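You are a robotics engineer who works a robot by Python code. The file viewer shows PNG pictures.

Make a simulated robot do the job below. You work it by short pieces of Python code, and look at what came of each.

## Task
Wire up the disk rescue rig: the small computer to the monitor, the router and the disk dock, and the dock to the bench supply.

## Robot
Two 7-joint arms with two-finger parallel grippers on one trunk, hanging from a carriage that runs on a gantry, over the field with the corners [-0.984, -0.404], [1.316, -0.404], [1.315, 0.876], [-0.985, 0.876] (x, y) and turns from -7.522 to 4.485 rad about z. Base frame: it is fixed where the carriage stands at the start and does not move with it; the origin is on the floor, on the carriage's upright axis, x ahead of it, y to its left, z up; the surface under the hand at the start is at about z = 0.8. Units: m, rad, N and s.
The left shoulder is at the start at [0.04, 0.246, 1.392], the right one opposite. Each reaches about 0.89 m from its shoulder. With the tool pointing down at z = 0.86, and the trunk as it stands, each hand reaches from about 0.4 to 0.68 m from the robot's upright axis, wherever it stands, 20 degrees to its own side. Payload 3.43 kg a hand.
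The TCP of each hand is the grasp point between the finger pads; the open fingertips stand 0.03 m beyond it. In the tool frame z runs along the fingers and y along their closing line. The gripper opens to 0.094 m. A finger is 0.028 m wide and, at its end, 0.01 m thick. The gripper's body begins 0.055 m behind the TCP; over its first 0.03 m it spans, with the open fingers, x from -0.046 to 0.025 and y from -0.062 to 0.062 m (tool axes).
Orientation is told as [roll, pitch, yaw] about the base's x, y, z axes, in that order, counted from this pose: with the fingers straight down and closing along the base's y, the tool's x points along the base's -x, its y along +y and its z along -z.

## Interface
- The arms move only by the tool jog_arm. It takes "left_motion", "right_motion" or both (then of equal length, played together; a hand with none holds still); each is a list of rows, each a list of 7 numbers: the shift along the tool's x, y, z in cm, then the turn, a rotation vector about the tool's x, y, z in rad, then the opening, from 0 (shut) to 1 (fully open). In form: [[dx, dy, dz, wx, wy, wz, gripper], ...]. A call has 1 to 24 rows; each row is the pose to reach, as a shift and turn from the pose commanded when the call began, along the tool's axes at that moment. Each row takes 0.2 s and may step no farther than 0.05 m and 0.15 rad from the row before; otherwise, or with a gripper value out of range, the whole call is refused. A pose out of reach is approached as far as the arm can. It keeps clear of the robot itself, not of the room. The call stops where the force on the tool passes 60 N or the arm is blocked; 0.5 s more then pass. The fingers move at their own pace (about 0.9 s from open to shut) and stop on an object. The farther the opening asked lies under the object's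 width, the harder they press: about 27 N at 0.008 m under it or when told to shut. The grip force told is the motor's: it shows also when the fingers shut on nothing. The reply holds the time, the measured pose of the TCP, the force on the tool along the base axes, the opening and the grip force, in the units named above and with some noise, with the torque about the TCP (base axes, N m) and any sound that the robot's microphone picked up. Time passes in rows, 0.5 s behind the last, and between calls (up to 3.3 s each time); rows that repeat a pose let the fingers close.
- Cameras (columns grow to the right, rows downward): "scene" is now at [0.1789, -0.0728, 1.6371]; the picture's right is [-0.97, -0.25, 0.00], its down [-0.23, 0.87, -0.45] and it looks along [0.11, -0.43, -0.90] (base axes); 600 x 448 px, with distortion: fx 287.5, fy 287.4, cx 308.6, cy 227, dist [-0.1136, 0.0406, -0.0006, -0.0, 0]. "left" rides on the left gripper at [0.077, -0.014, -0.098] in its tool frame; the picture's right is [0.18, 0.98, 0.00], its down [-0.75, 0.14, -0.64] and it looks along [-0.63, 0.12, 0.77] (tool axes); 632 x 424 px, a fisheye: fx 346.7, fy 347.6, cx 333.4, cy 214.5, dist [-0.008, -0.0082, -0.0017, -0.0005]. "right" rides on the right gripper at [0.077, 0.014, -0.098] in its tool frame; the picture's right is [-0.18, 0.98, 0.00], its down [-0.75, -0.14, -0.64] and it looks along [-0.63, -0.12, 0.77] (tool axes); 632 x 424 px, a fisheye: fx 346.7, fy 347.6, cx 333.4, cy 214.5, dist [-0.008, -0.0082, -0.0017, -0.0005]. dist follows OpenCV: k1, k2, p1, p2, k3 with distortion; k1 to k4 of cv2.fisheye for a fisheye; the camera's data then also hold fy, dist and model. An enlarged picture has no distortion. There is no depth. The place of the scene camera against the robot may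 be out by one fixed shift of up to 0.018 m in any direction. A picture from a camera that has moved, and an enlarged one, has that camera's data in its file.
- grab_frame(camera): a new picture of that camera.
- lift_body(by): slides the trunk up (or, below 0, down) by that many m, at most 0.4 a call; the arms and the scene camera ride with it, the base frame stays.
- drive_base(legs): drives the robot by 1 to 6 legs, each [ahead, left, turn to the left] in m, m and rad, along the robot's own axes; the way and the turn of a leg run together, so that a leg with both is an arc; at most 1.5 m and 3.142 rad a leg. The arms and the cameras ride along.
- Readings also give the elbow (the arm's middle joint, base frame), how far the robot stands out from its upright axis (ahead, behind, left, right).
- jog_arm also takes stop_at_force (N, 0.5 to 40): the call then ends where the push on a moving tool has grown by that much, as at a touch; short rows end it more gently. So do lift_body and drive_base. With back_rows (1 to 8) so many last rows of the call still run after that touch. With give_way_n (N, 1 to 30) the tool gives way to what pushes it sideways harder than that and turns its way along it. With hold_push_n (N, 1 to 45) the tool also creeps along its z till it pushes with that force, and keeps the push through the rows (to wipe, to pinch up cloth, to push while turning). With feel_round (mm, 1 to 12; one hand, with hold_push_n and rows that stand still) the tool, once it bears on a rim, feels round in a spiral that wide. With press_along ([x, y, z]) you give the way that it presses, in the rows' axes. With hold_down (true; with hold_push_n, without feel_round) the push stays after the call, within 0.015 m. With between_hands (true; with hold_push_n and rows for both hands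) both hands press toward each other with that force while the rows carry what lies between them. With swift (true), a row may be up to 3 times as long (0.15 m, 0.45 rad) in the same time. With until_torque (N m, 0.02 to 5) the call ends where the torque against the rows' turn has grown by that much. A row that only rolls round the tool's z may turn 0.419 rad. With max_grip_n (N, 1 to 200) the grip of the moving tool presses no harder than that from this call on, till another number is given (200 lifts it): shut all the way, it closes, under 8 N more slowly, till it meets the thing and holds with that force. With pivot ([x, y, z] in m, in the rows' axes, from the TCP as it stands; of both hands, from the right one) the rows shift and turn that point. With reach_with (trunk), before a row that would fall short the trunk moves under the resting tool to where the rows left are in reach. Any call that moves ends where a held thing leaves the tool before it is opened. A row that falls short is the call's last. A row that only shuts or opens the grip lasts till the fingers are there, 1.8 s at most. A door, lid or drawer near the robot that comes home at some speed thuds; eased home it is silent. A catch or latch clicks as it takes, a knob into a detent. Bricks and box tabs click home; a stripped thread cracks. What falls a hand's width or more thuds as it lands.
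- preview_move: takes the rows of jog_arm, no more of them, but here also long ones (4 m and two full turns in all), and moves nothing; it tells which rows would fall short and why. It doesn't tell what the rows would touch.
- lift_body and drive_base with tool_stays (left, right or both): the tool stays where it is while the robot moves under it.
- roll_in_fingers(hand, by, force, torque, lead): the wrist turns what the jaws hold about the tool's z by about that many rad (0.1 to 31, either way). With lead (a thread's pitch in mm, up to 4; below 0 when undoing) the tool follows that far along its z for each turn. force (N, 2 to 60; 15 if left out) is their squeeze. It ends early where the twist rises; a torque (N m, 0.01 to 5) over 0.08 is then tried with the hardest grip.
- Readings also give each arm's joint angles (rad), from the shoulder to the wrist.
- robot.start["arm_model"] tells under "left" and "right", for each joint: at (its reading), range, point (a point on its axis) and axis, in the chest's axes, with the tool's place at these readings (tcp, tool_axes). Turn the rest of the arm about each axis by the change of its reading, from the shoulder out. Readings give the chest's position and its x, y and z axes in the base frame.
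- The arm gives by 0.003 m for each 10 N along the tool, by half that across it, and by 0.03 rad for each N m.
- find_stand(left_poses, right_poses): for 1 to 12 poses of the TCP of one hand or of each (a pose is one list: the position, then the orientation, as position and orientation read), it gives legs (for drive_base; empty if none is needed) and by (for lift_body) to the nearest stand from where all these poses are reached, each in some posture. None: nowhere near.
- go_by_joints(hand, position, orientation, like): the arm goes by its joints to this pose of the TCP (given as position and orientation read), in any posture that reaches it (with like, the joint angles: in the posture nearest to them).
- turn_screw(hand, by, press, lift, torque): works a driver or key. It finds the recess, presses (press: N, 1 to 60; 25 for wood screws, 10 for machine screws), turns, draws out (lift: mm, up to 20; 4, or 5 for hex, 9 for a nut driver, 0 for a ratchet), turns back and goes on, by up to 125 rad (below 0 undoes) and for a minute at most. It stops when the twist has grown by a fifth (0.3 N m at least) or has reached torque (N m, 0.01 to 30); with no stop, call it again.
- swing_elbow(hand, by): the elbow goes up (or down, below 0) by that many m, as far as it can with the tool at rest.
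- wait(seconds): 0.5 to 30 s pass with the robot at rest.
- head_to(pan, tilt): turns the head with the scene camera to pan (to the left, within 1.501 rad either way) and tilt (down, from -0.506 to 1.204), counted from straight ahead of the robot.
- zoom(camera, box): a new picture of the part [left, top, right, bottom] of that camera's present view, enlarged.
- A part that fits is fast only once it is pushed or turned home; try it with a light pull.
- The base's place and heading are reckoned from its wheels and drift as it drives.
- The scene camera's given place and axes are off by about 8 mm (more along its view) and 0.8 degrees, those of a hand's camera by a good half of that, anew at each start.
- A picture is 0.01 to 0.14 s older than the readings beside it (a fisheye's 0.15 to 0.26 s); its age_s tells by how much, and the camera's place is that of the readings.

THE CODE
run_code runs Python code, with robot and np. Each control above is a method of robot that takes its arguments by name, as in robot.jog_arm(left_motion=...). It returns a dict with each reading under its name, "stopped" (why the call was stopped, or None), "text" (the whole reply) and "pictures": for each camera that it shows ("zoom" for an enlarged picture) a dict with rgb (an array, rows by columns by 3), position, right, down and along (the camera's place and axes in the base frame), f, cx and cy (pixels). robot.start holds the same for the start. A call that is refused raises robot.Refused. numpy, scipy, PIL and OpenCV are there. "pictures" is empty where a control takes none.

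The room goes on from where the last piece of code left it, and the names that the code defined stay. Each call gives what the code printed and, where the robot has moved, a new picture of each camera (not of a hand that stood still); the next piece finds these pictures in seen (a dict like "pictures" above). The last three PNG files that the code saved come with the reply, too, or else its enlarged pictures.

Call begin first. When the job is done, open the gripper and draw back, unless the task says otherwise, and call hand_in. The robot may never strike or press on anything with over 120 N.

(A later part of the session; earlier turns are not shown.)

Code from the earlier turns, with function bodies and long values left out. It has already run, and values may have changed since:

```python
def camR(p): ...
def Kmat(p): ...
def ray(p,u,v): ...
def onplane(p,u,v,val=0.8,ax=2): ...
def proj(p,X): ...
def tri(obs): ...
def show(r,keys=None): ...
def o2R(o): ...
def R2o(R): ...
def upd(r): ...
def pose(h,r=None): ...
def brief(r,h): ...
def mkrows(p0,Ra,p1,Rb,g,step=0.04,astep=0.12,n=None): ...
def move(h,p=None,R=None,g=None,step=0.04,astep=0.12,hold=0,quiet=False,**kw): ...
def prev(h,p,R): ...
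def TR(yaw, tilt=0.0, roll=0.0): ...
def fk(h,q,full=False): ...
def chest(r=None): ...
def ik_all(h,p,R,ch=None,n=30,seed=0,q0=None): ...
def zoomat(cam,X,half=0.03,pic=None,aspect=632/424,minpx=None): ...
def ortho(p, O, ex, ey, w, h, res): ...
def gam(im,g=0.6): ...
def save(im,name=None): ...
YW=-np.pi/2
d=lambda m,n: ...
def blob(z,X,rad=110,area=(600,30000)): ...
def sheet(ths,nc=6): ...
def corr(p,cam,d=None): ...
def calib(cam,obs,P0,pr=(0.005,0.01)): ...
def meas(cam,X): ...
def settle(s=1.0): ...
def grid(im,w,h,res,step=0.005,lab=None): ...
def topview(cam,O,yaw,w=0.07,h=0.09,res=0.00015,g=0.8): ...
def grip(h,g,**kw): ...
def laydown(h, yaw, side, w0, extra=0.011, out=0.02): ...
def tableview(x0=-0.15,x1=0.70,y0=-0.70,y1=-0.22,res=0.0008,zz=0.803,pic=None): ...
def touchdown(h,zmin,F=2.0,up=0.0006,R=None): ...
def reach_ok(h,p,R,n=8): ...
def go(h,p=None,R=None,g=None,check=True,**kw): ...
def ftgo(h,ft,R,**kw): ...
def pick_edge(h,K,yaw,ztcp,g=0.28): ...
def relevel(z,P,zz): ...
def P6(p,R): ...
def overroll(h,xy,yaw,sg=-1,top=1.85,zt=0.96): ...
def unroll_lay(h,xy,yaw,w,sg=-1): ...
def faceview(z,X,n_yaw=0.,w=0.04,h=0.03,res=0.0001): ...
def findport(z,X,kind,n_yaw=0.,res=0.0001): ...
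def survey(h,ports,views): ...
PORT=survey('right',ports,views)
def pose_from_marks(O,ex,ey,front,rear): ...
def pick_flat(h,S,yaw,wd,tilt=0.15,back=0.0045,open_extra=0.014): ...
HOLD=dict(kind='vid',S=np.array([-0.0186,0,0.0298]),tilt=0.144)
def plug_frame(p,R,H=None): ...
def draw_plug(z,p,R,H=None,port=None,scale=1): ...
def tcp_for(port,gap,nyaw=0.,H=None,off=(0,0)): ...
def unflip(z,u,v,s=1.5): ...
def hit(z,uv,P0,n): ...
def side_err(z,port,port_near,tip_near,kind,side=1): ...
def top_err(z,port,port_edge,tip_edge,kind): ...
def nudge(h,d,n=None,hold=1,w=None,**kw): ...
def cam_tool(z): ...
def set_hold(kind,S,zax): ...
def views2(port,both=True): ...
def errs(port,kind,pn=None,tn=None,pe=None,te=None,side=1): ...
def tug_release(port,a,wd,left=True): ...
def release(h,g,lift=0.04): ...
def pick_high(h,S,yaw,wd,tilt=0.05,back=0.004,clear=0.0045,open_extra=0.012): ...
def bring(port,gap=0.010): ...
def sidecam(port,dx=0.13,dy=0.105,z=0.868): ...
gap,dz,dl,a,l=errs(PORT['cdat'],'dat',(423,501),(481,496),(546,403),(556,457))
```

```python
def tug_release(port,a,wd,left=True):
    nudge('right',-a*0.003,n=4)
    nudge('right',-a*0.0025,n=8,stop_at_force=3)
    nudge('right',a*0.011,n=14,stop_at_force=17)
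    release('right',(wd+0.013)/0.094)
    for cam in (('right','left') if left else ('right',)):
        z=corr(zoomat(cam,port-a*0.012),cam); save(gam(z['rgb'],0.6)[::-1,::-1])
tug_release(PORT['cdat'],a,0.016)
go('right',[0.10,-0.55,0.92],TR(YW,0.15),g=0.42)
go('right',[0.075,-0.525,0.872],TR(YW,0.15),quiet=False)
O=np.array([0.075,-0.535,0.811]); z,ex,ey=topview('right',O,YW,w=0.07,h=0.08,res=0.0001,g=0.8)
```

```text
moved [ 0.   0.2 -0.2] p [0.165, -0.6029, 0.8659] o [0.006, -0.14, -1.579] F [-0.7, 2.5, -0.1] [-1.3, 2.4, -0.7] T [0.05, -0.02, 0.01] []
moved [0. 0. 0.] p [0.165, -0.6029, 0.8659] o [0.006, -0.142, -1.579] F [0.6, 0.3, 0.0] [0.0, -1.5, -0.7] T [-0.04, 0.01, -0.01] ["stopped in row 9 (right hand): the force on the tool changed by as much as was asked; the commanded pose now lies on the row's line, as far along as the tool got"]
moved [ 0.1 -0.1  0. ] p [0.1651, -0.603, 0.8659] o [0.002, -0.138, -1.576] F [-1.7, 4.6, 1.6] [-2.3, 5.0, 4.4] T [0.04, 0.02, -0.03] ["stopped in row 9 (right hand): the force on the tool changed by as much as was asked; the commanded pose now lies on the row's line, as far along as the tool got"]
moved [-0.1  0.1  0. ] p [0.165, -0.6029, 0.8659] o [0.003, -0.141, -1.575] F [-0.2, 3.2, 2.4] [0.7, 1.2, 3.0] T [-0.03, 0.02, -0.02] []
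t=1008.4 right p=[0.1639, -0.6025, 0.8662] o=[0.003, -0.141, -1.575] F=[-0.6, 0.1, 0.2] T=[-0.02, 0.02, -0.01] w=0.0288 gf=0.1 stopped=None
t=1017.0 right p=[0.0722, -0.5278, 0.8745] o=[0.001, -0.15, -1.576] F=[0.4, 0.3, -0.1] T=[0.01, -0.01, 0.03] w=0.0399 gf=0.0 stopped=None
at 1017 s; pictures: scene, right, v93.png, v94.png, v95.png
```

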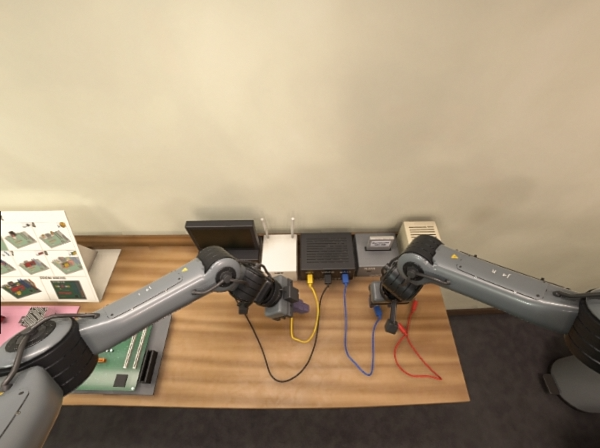

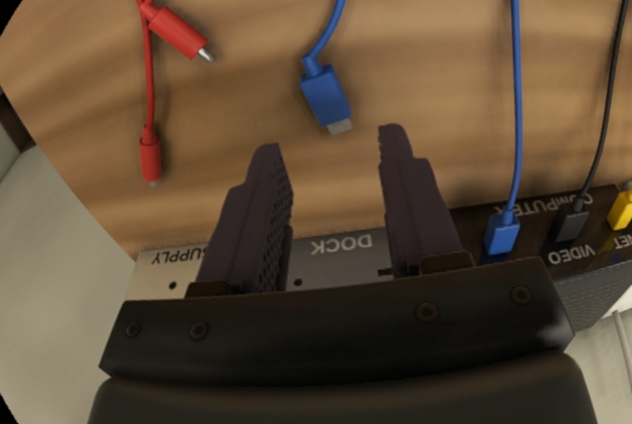

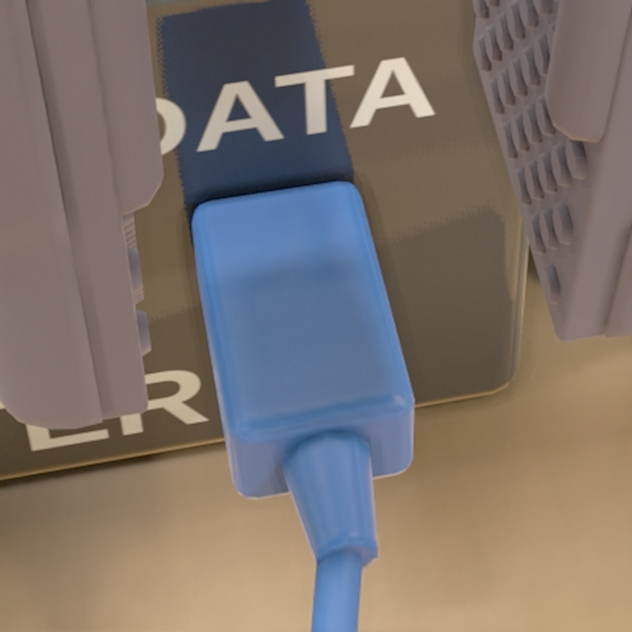

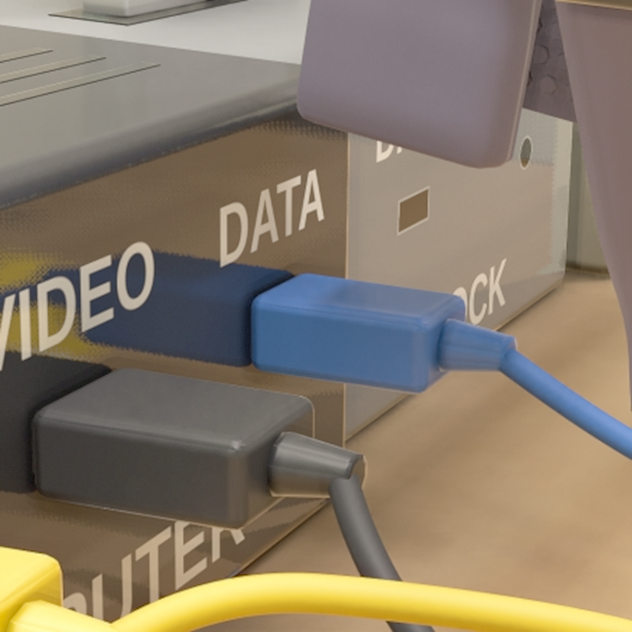

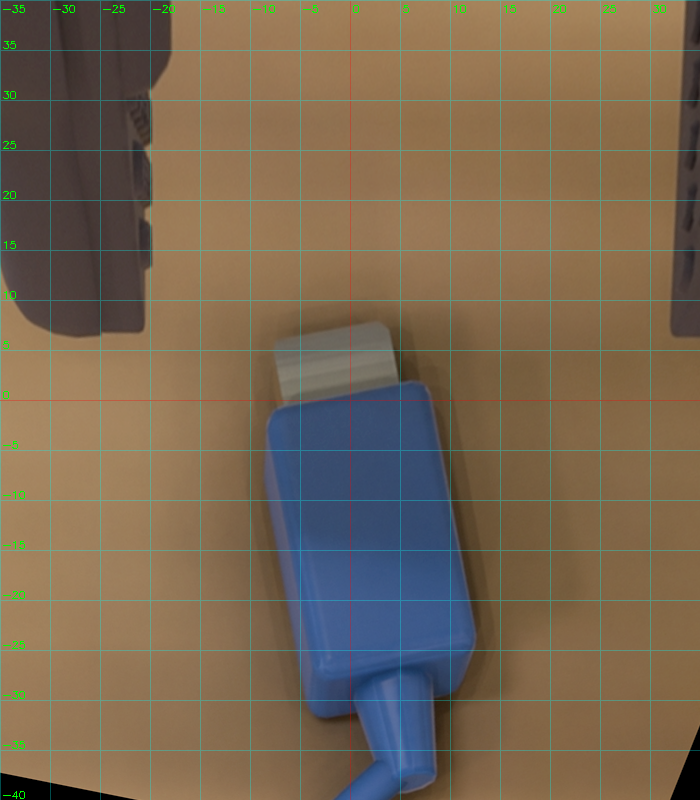

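```python
A,yw=pose_from_marks(O,ex,ey,(-0.3,0.7),(4.3,-25.3)); print(A,yw)
r=pick_flat('right',A,yw,0.016,tilt=0.15,back=0.0055)
set_hold('dat',A,0.8055); HOLD['S'][1]=-0.0003
bring(PORT['ddat'])
go('left',[PORT['ddat'][0]+0.135,PORT['ddat'][1]+0.125,0.892],TR(-np.pi+0.05,0.6),step=0.012,quiet=False)
V=views2(PORT['ddat'])
```

```text
[ 0.0753 -0.5357  0.811 ] -1.3956853388722996
t=1021.9 right p=[0.0706, -0.5109, 0.8455] o=[0.005, -0.153, -1.399] F=[0.7, 0.3, -0.2] T=[0.04, 0.01, 0.0] w=0.03 gf=0.0 stopped=None
err [ 0.0006 -0.0014 -0.0002]
touch True 0.8313 t=1026.6 right p=[0.0706, -0.5101, 0.8316] o=[0.005, -0.153, -1.399] F=[-0.3, -0.1, 0.1] T=[0.02, -0.01, -0.02] w=0.03 gf=0.1 stopped=None
T [ 0.0712 -0.5123  0.8323]
t=1028.2 right p=[0.0707, -0.5101, 0.8316] o=[0.003, -0.153, -1.399] F=[-0.5, -0.7, 0.9] T=[0.01, 0.03, -0.01] w=0.016 gf=27.2 stopped=None
shoulder in tool [-0.0216 -0.0009  0.0298] [-0.0217  0.0001  0.0298]
{'kind': 'dat', 'S': array([-0.0216,  0.    ,  0.0298]), 'tilt': 0.15300000000000002}
t=1035.7 right p=[0.0912, -0.5874, 0.8674] o=[0.0, -0.152, -1.568] F=[0.1, -0.2, -0.2] T=[0.01, -0.04, -0.03] w=0.016 gf=27.1 stopped=None
[ 0.0911 -0.5883  0.8669]
t=1038.5 left p=[0.2269, -0.5095, 0.8918] o=[-0.001, -0.6, -3.096] F=[-0.4, -0.7, 0.7] T=[-0.02, 0.0, -0.02] w=0.0001 gf=10.8 stopped=None
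at 1038 s; pictures: scene, right, left, v96.png, v97.png, v98.png
```

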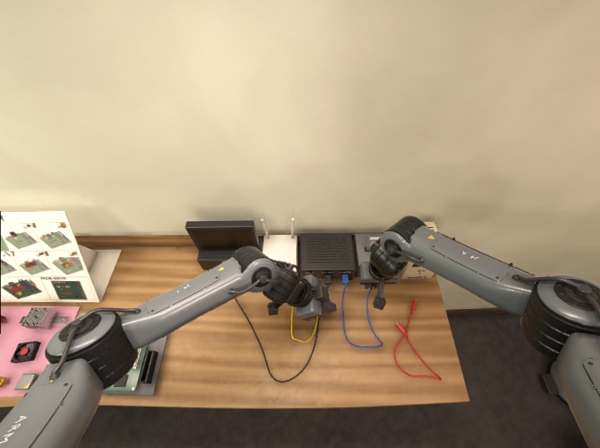

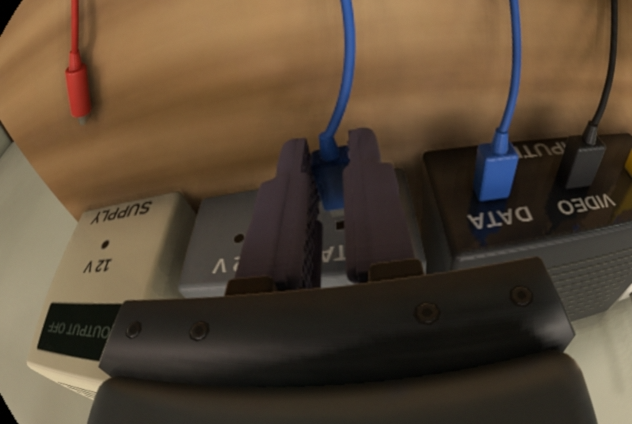

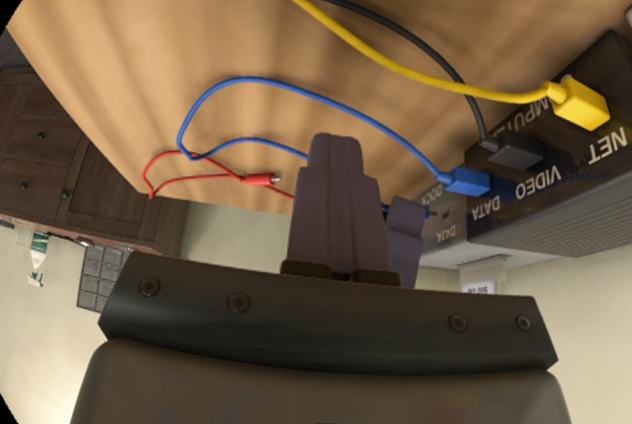

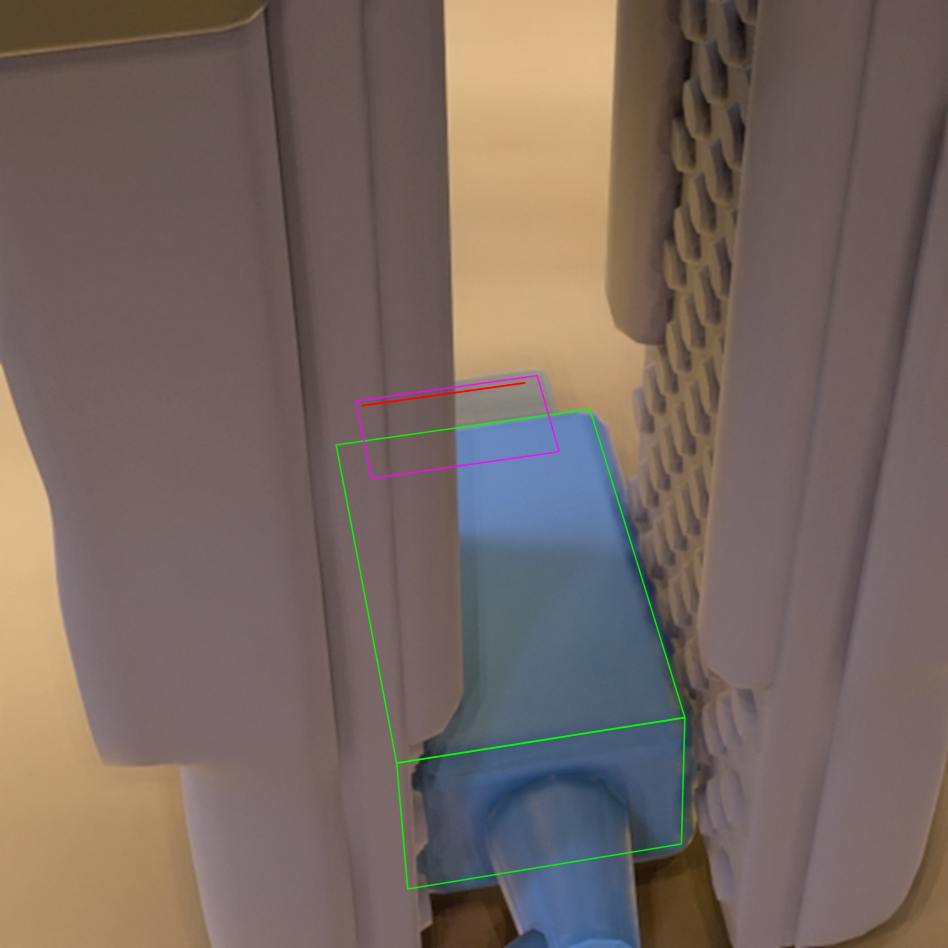

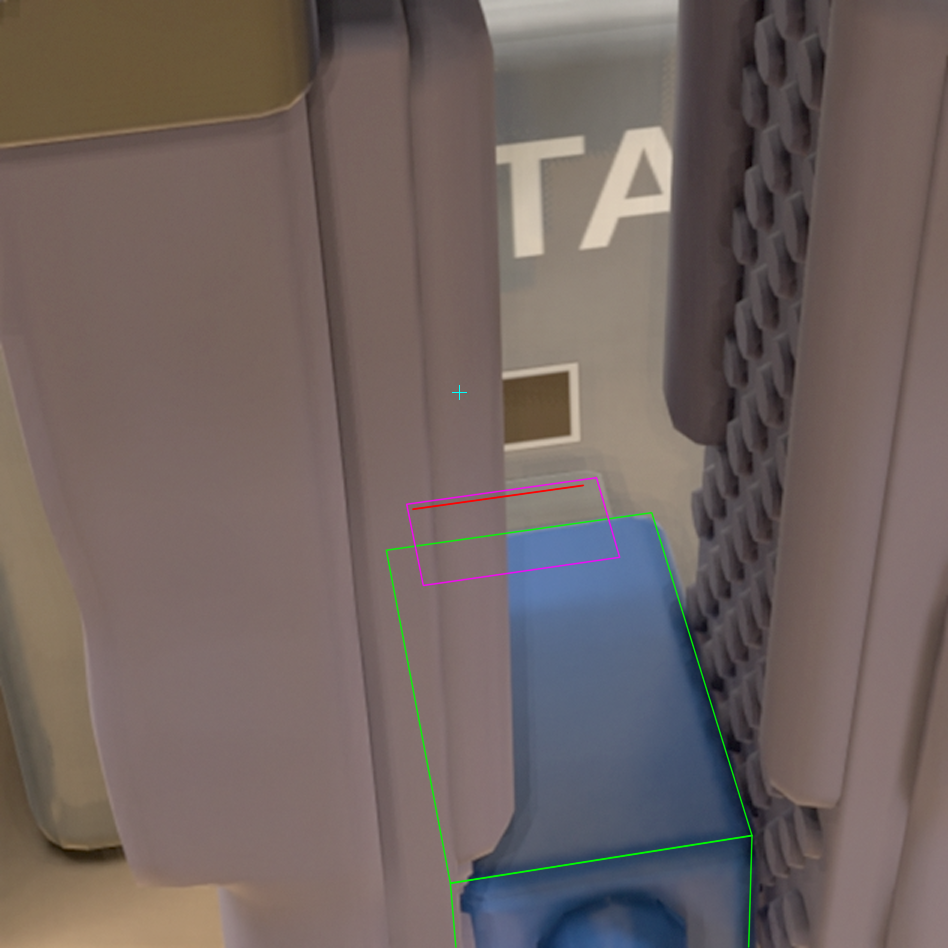

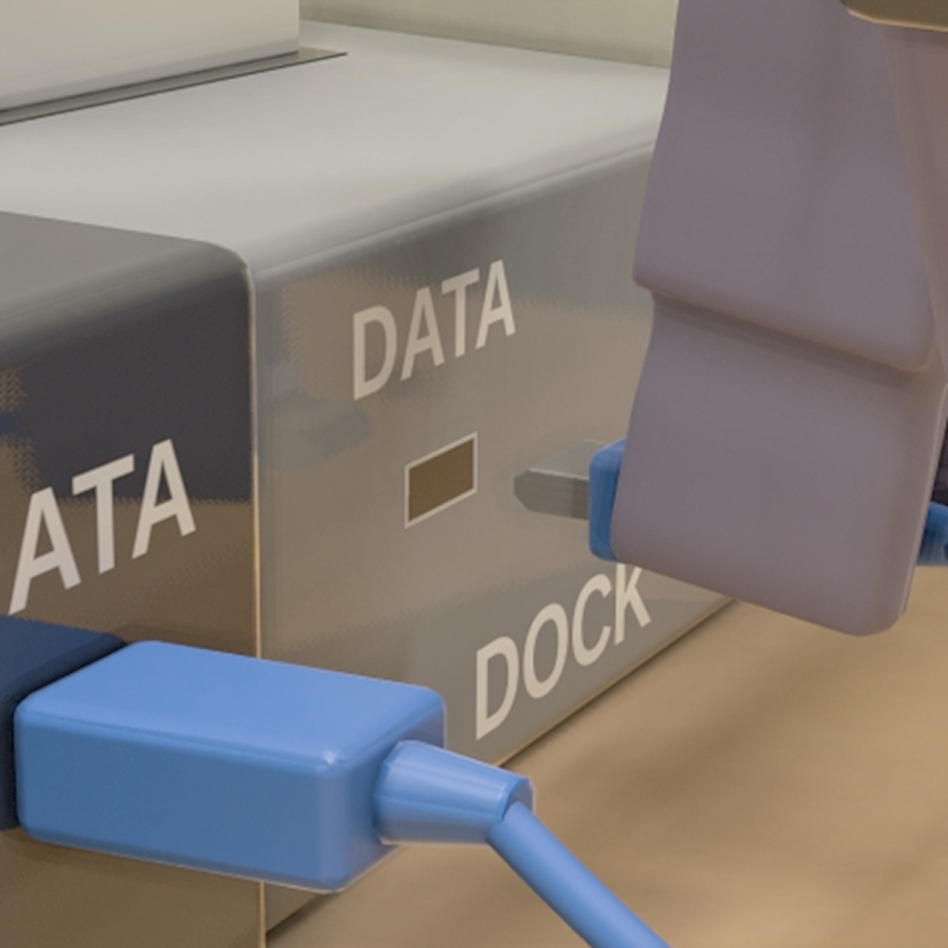

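```python
gap,dz,dl,a,l=errs(PORT['ddat'],'dat',(406,496),(514,486),(570,403),(606,492))
nudge('right',a*(gap-0.0035)-l*dl*0.8-np.array([0,0,dz-0.0004]))
V=views2(PORT['ddat'])
```

```text
side: gap 10.5, tip above 2.0
top: tip left -0.19; by model: gap 10.7 above 2.0 left 0.2
moved [-0.3 -6.7 -0.9] p [0.0908, -0.5941, 0.8665] o [0.0, -0.152, -1.568] F [0.4, -0.2, 0.3] [0.7, -0.6, -0.1] T [0.0, -0.06, -0.02] []
at 1041 s; pictures: scene, right, v99.png, v100.png
```

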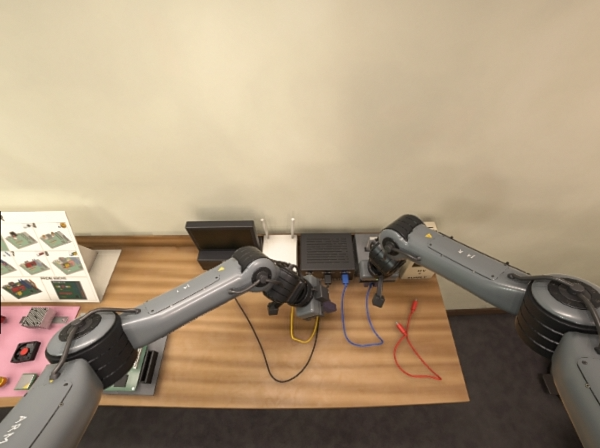

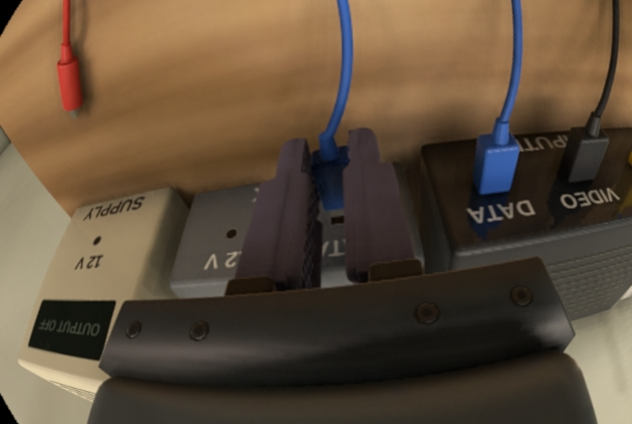

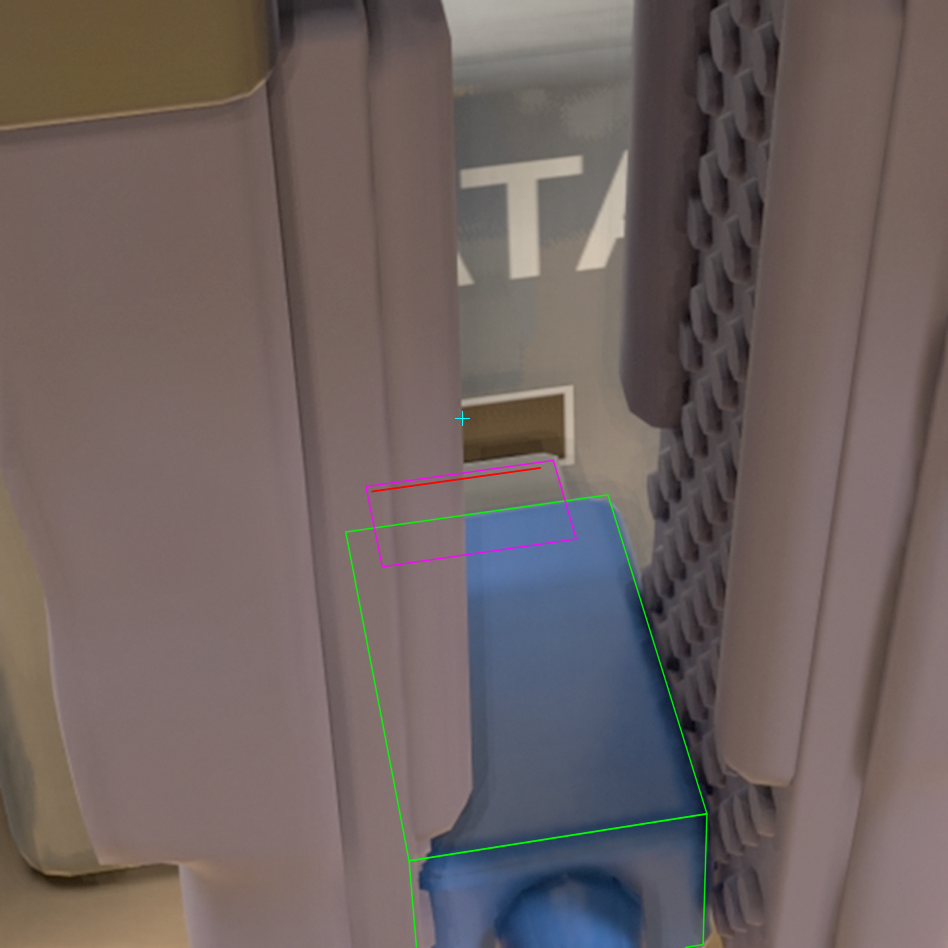

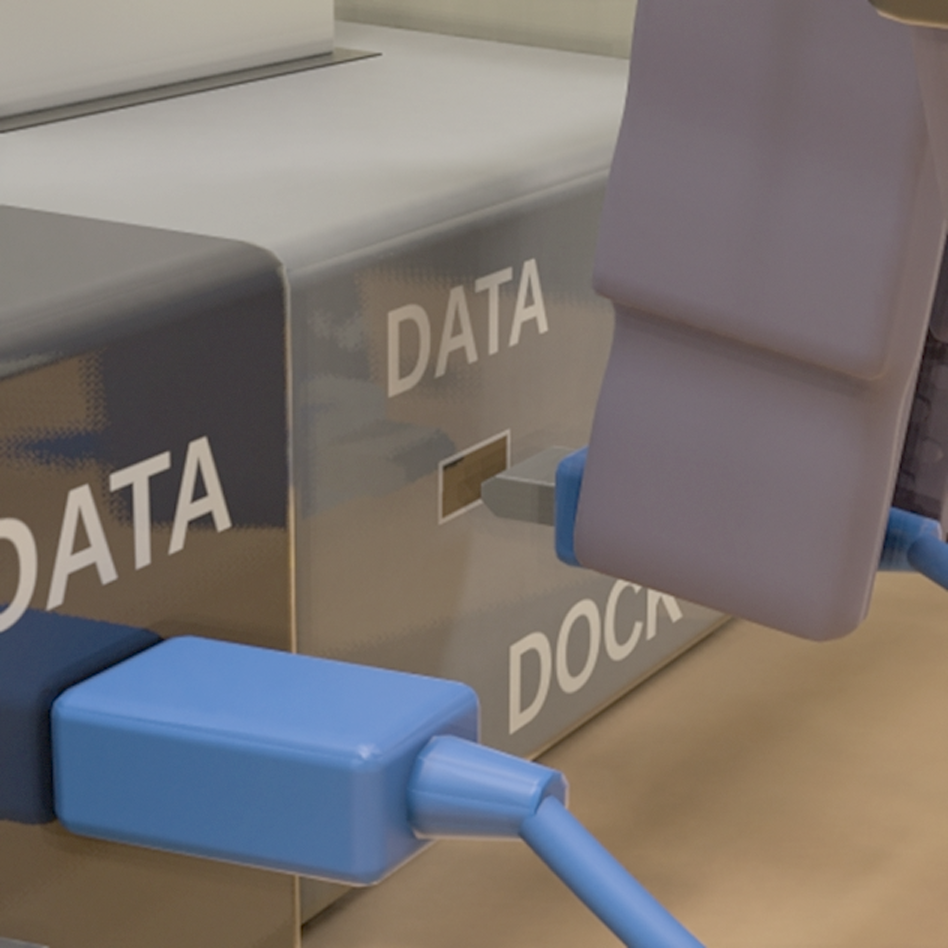

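```python
gap,dz,dl,a,l=errs(PORT['ddat'],'dat',(441,493),(481,492),(565,425),(564,475))
nudge('right',a*(gap-0.0025)-l*dl*0.7-np.array([0,0,(dz-0.0004)*0.8]),n=4)
nudge('right',a*0.007,n=14,stop_at_force=4)
V=views2(PORT['ddat'])
```

```text
side: gap 4.3, tip above 0.7
top: tip left 1.18; by model: gap 4.5 above 0.6 left 1.6
moved [-0.5 -1.6 -1.1] p [0.0903, -0.5957, 0.8654] o [0.0, -0.152, -1.568] F [0.2, -0.7, 0.7] [0.2, 0.3, 0.2] T [0.02, 0.0, -0.01] []
moved [ 0.1 -4.   0.5] p [0.0904, -0.5997, 0.8659] o [0.001, -0.153, -1.569] F [-0.7, 0.7, 1.1] [0.6, 1.2, 2.7] T [-0.04, -0.04, -0.01] ["stopped in row 8 (right hand): the force on the tool changed by as much as was asked; the commanded pose now lies on the row's line, as far along as the tool got"]
at 1046 s; pictures: scene, right, v101.png, v102.png
```

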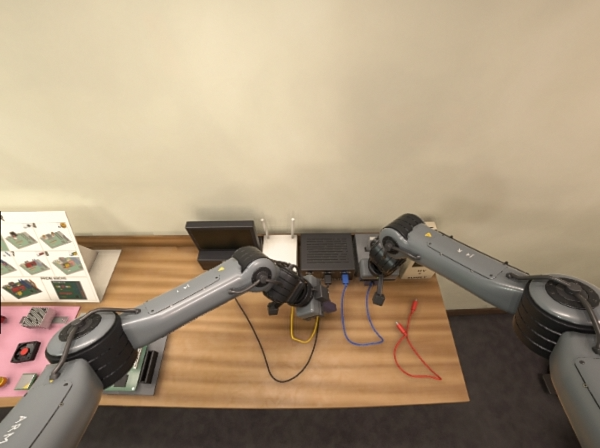

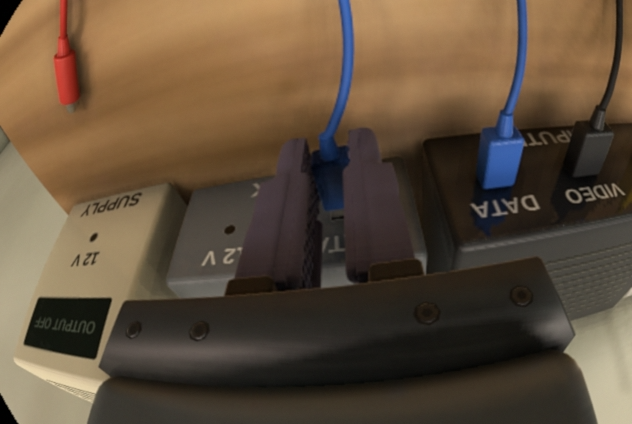

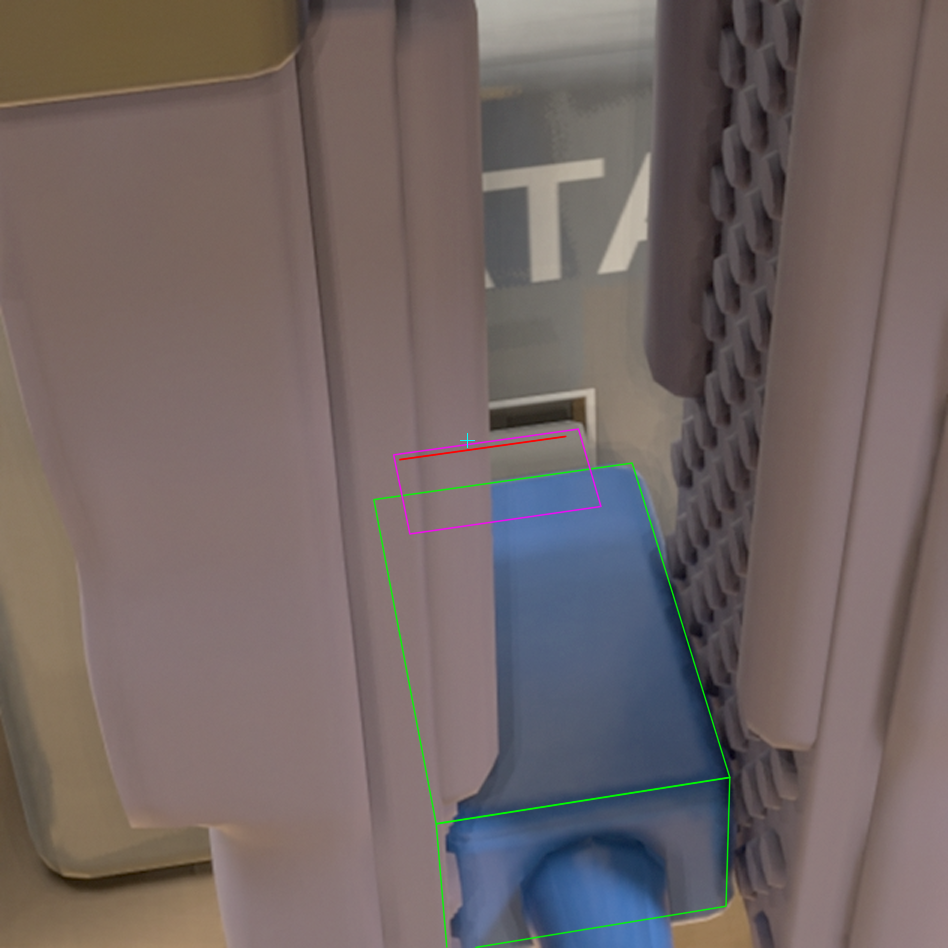

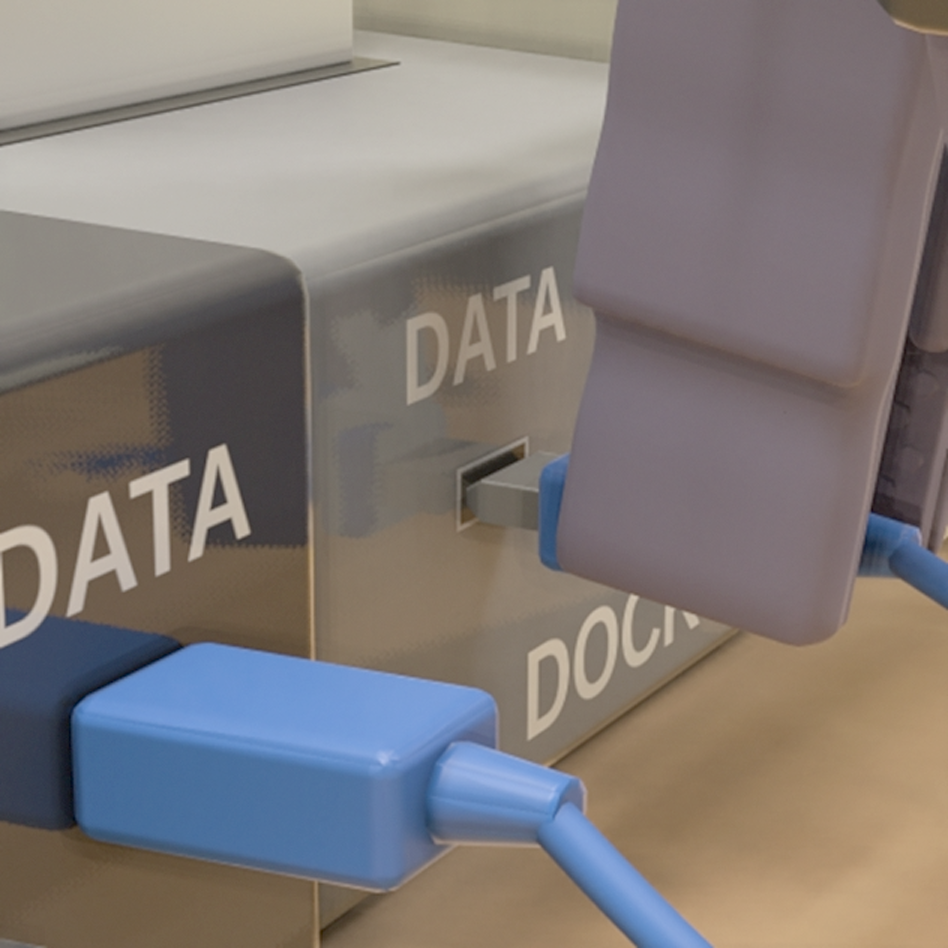

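```python
nudge('right',[0,0,0.0008],n=2)
nudge('right',a*0.008,n=14,stop_at_force=6)
V=views2(PORT['ddat'])
```

```text
moved [ 0.7  2.  -0.1] p [0.0911, -0.5977, 0.8658] o [-0.002, -0.151, -1.57] F [-0.2, 0.1, -0.1] [0.7, -2.5, -10.1] T [0.5, 0.05, -0.01] []
moved [-0.9 -4.   0. ] p [0.0902, -0.6017, 0.8658] o [0.001, -0.147, -1.566] F [1.4, 2.1, -2.4] [1.5, 1.8, -3.0] T [0.13, -0.03, 0.06] ["stopped in row 10 (right hand): the force on the tool changed by as much as was asked; the commanded pose now lies on the row's line, as far along as the tool got"]
at 1051 s; pictures: scene, v103.png, v104.png
```

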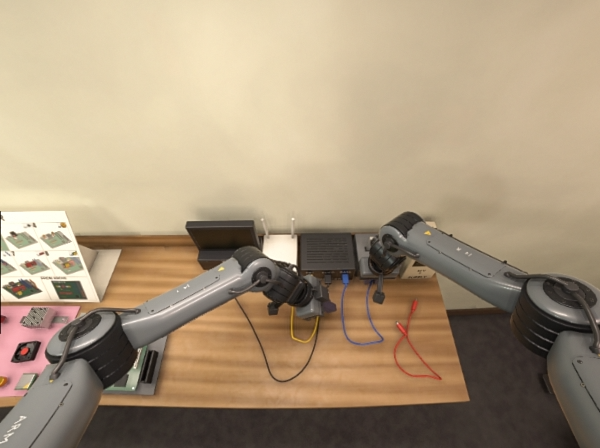

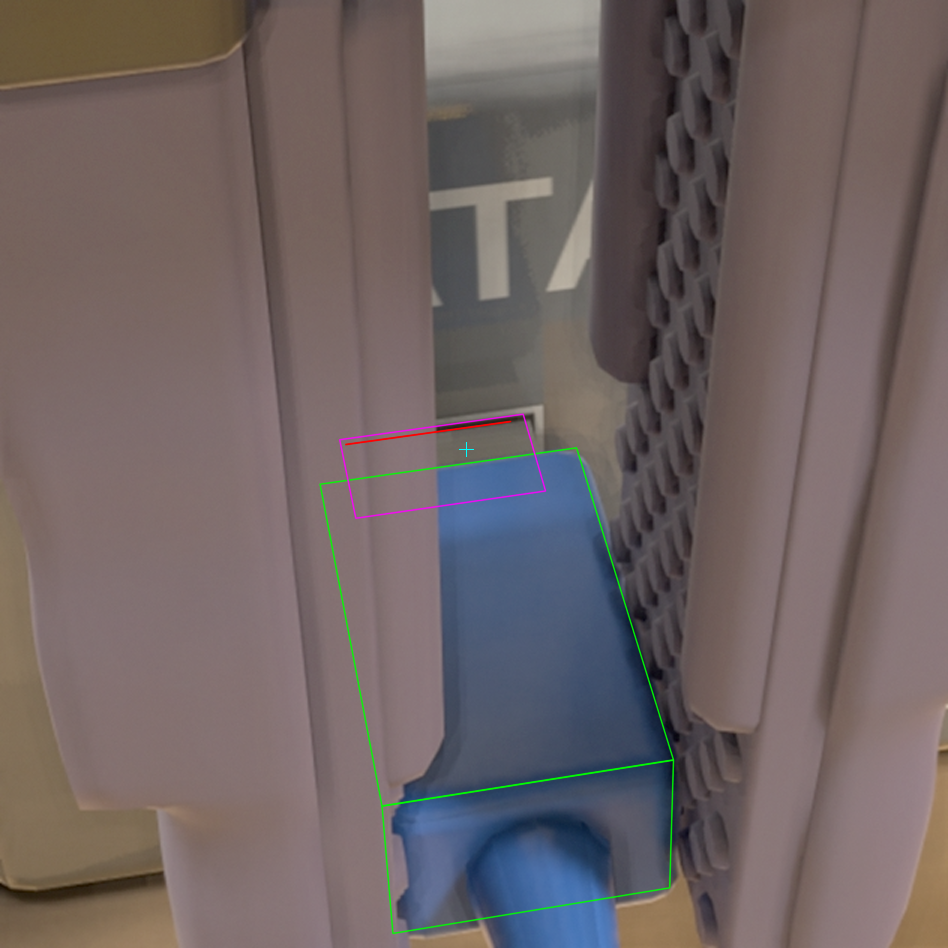

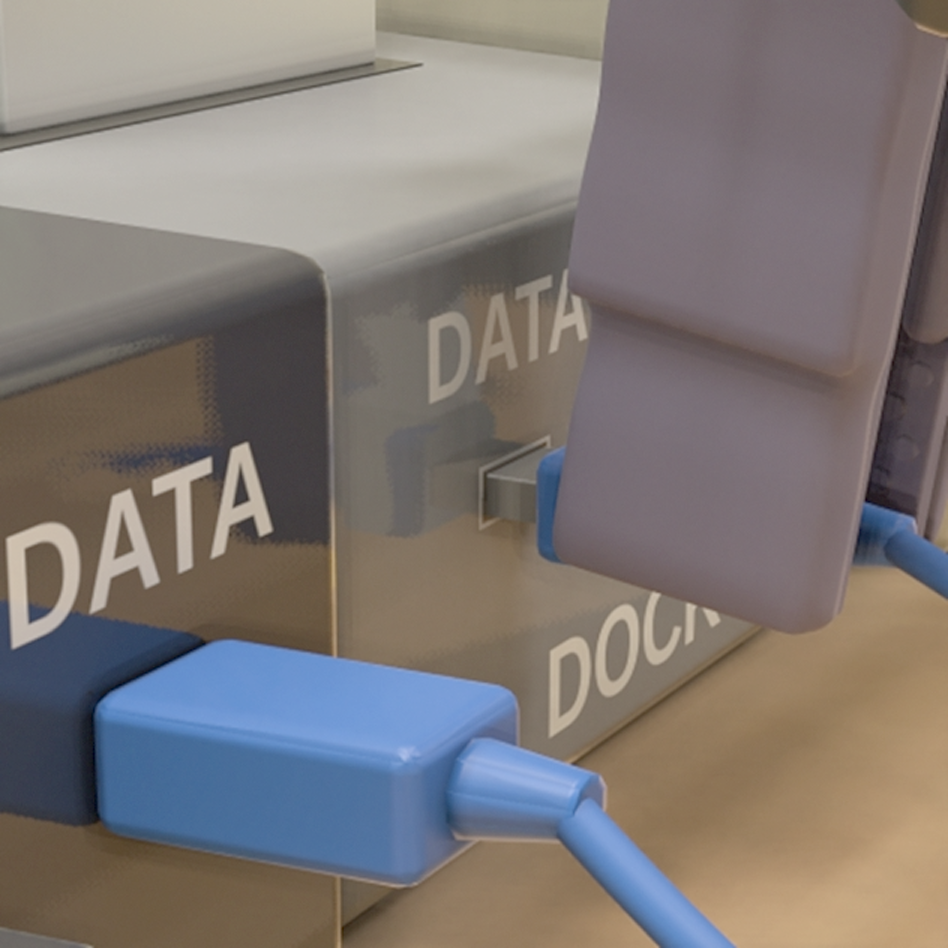

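```python
nudge('right',a*0.010+np.array([0.0002,0,-0.0008]),n=16,stop_at_force=9)
nudge('right',a*0.014,n=20,stop_at_force=18)
V=views2(PORT['ddat'])
```

```text
moved [ 0.2 -0.8 -0.2] p [0.0904, -0.6025, 0.8656] o [-0.001, -0.149, -1.57] F [0.9, 3.8, 0.2] [0.5, 3.8, -0.4] T [0.09, -0.02, 0.03] ["stopped in row 8 (right hand): the force on the tool changed by as much as was asked; the commanded pose now lies on the row's line, as far along as the tool got"]
moved [ 1.1 -5.3 -0.6] p [0.0915, -0.6078, 0.865] o [-0.005, -0.147, -1.568] F [0.9, 6.6, 1.6] [0.3, 8.9, 4.5] T [0.05, 0.06, -0.03] ['heard: snap', "stopped in row 19 (right hand): the force on the tool changed by as much as was asked; the commanded pose now lies on the row's line, as far along as the tool got"]
at 1059 s; pictures: scene, right, v105.png, v106.png
```

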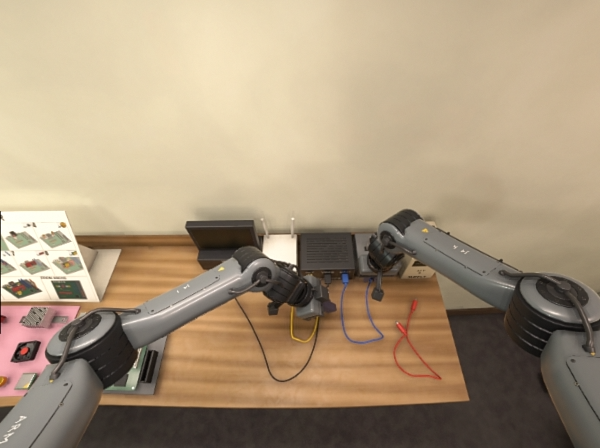

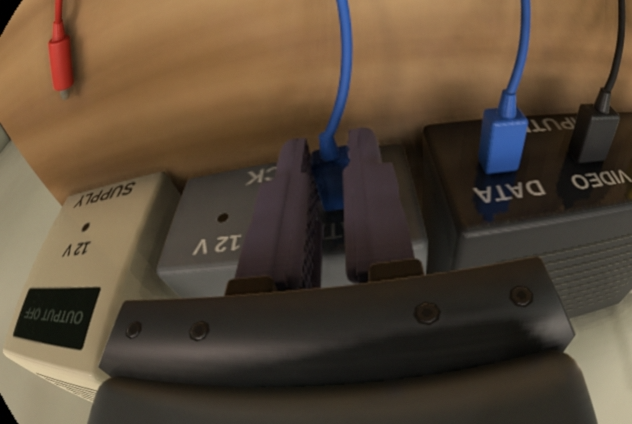

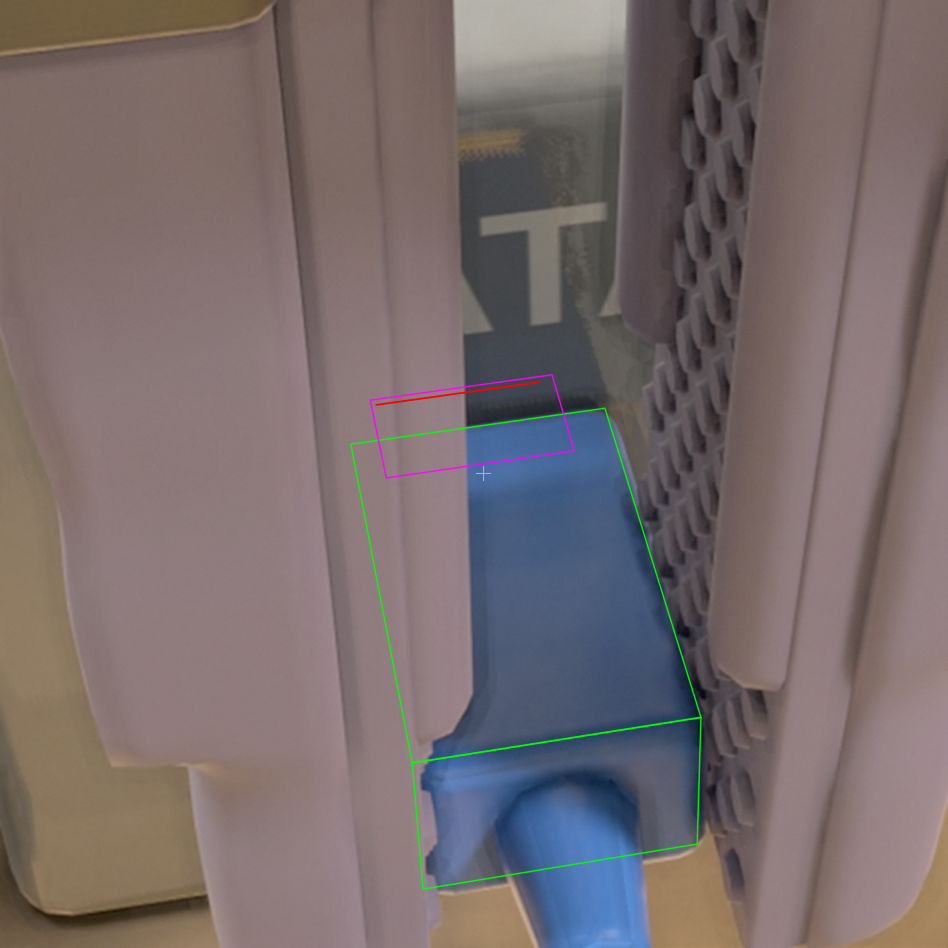

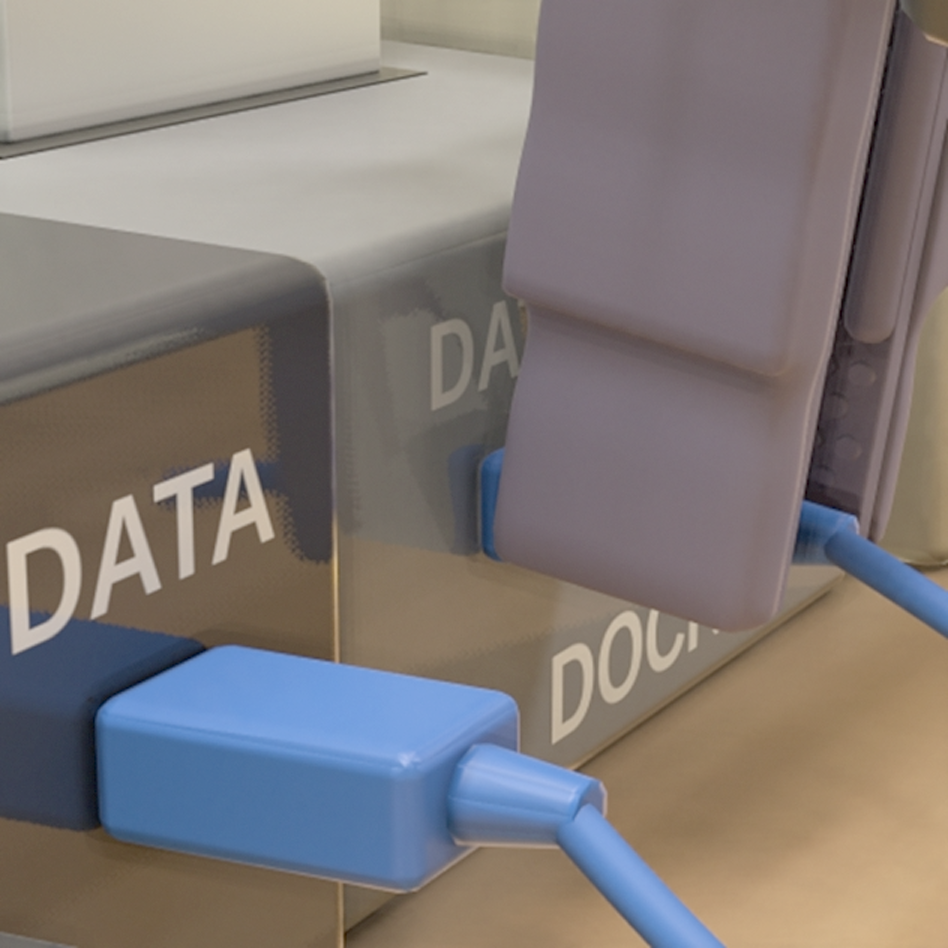

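```python
tug_release(PORT['ddat'],a,0.016)
go('left',[0.30,-0.48,0.97],TR(-np.pi+0.1,0.6),step=0.02)
go('right',[0.05,-0.55,0.93],TR(YW,0.15),g=0.42)
r=upd(robot.drive_base(legs=[[0.0,-0.08,0]])); r=settle(); print(r['robot x, y, heading'],r['chest position']); brief(r,'right')
go('right',[-0.01,-0.50,0.91],TR(YW,0.0),g=1.0,quiet=False)
O=np.array([-0.01,-0.50,0.805]); z,ex,ey=topview('right',O,YW,w=0.13,h=0.16,res=0.0002,g=0.8)
```

```text
moved [0.  0.1 0. ] p [0.0915, -0.6077, 0.865] o [-0.003, -0.149, -1.57] F [0.9, 2.6, 0.6] [0.0, 2.6, 0.1] T [0.07, -0.01, -0.02] []
moved [ 0.   0.1 -0.1] p [0.0915, -0.6076, 0.8649] o [-0.002, -0.152, -1.571] F [0.3, -0.3, -0.2] [0.4, -0.1, 1.5] T [-0.03, 0.0, 0.03] ["stopped in row 7 (right hand): the force on the tool changed by as much as was asked; the commanded pose now lies on the row's line, as far along as the tool got"]
moved [ 0.2 -0.3  0.2] p [0.0917, -0.6079, 0.8651] o [-0.01, -0.145, -1.57] F [0.4, 2.8, -1.0] [-1.4, 5.5, 1.7] T [0.11, 0.01, 0.02] ["stopped in row 12 (right hand): the force on the tool changed by as much as was asked; the commanded pose now lies on the row's line, as far along as the tool got"]
moved [-0.1  0.1 -0.1] p [0.0916, -0.6078, 0.865] o [-0.008, -0.147, -1.568] F [-0.4, 4.3, 1.5] [-1.1, 3.7, 1.9] T [0.02, 0.03, -0.01] []
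t=1071.7 right p=[0.0916, -0.6078, 0.865] o=[-0.008, -0.147, -1.568] F=[0.6, -0.6, -0.3] T=[0.01, -0.03, 0.01] w=0.0288 gf=0.1 stopped=None
[0.2027, -0.0068, -1.581] [0.2022, -0.0079, 1.3498]
t=1083.3 right p=[-0.0261, -0.5512, 0.929] o=[0.003, -0.147, -1.569] F=[0.4, -0.5, -1.1] T=[0.02, 0.02, 0.02] w=0.04 gf=0.0 stopped=None
t=1085.8 right p=[-0.0068, -0.4961, 0.9108] o=[0.005, -0.002, -1.571] F=[-0.3, -0.3, 0.3] T=[-0.02, 0.0, 0.04] w=0.0937 gf=0.1 stopped=None
at 1086 s; pictures: scene, right, left, v107.png, v108.png, v109.png
```

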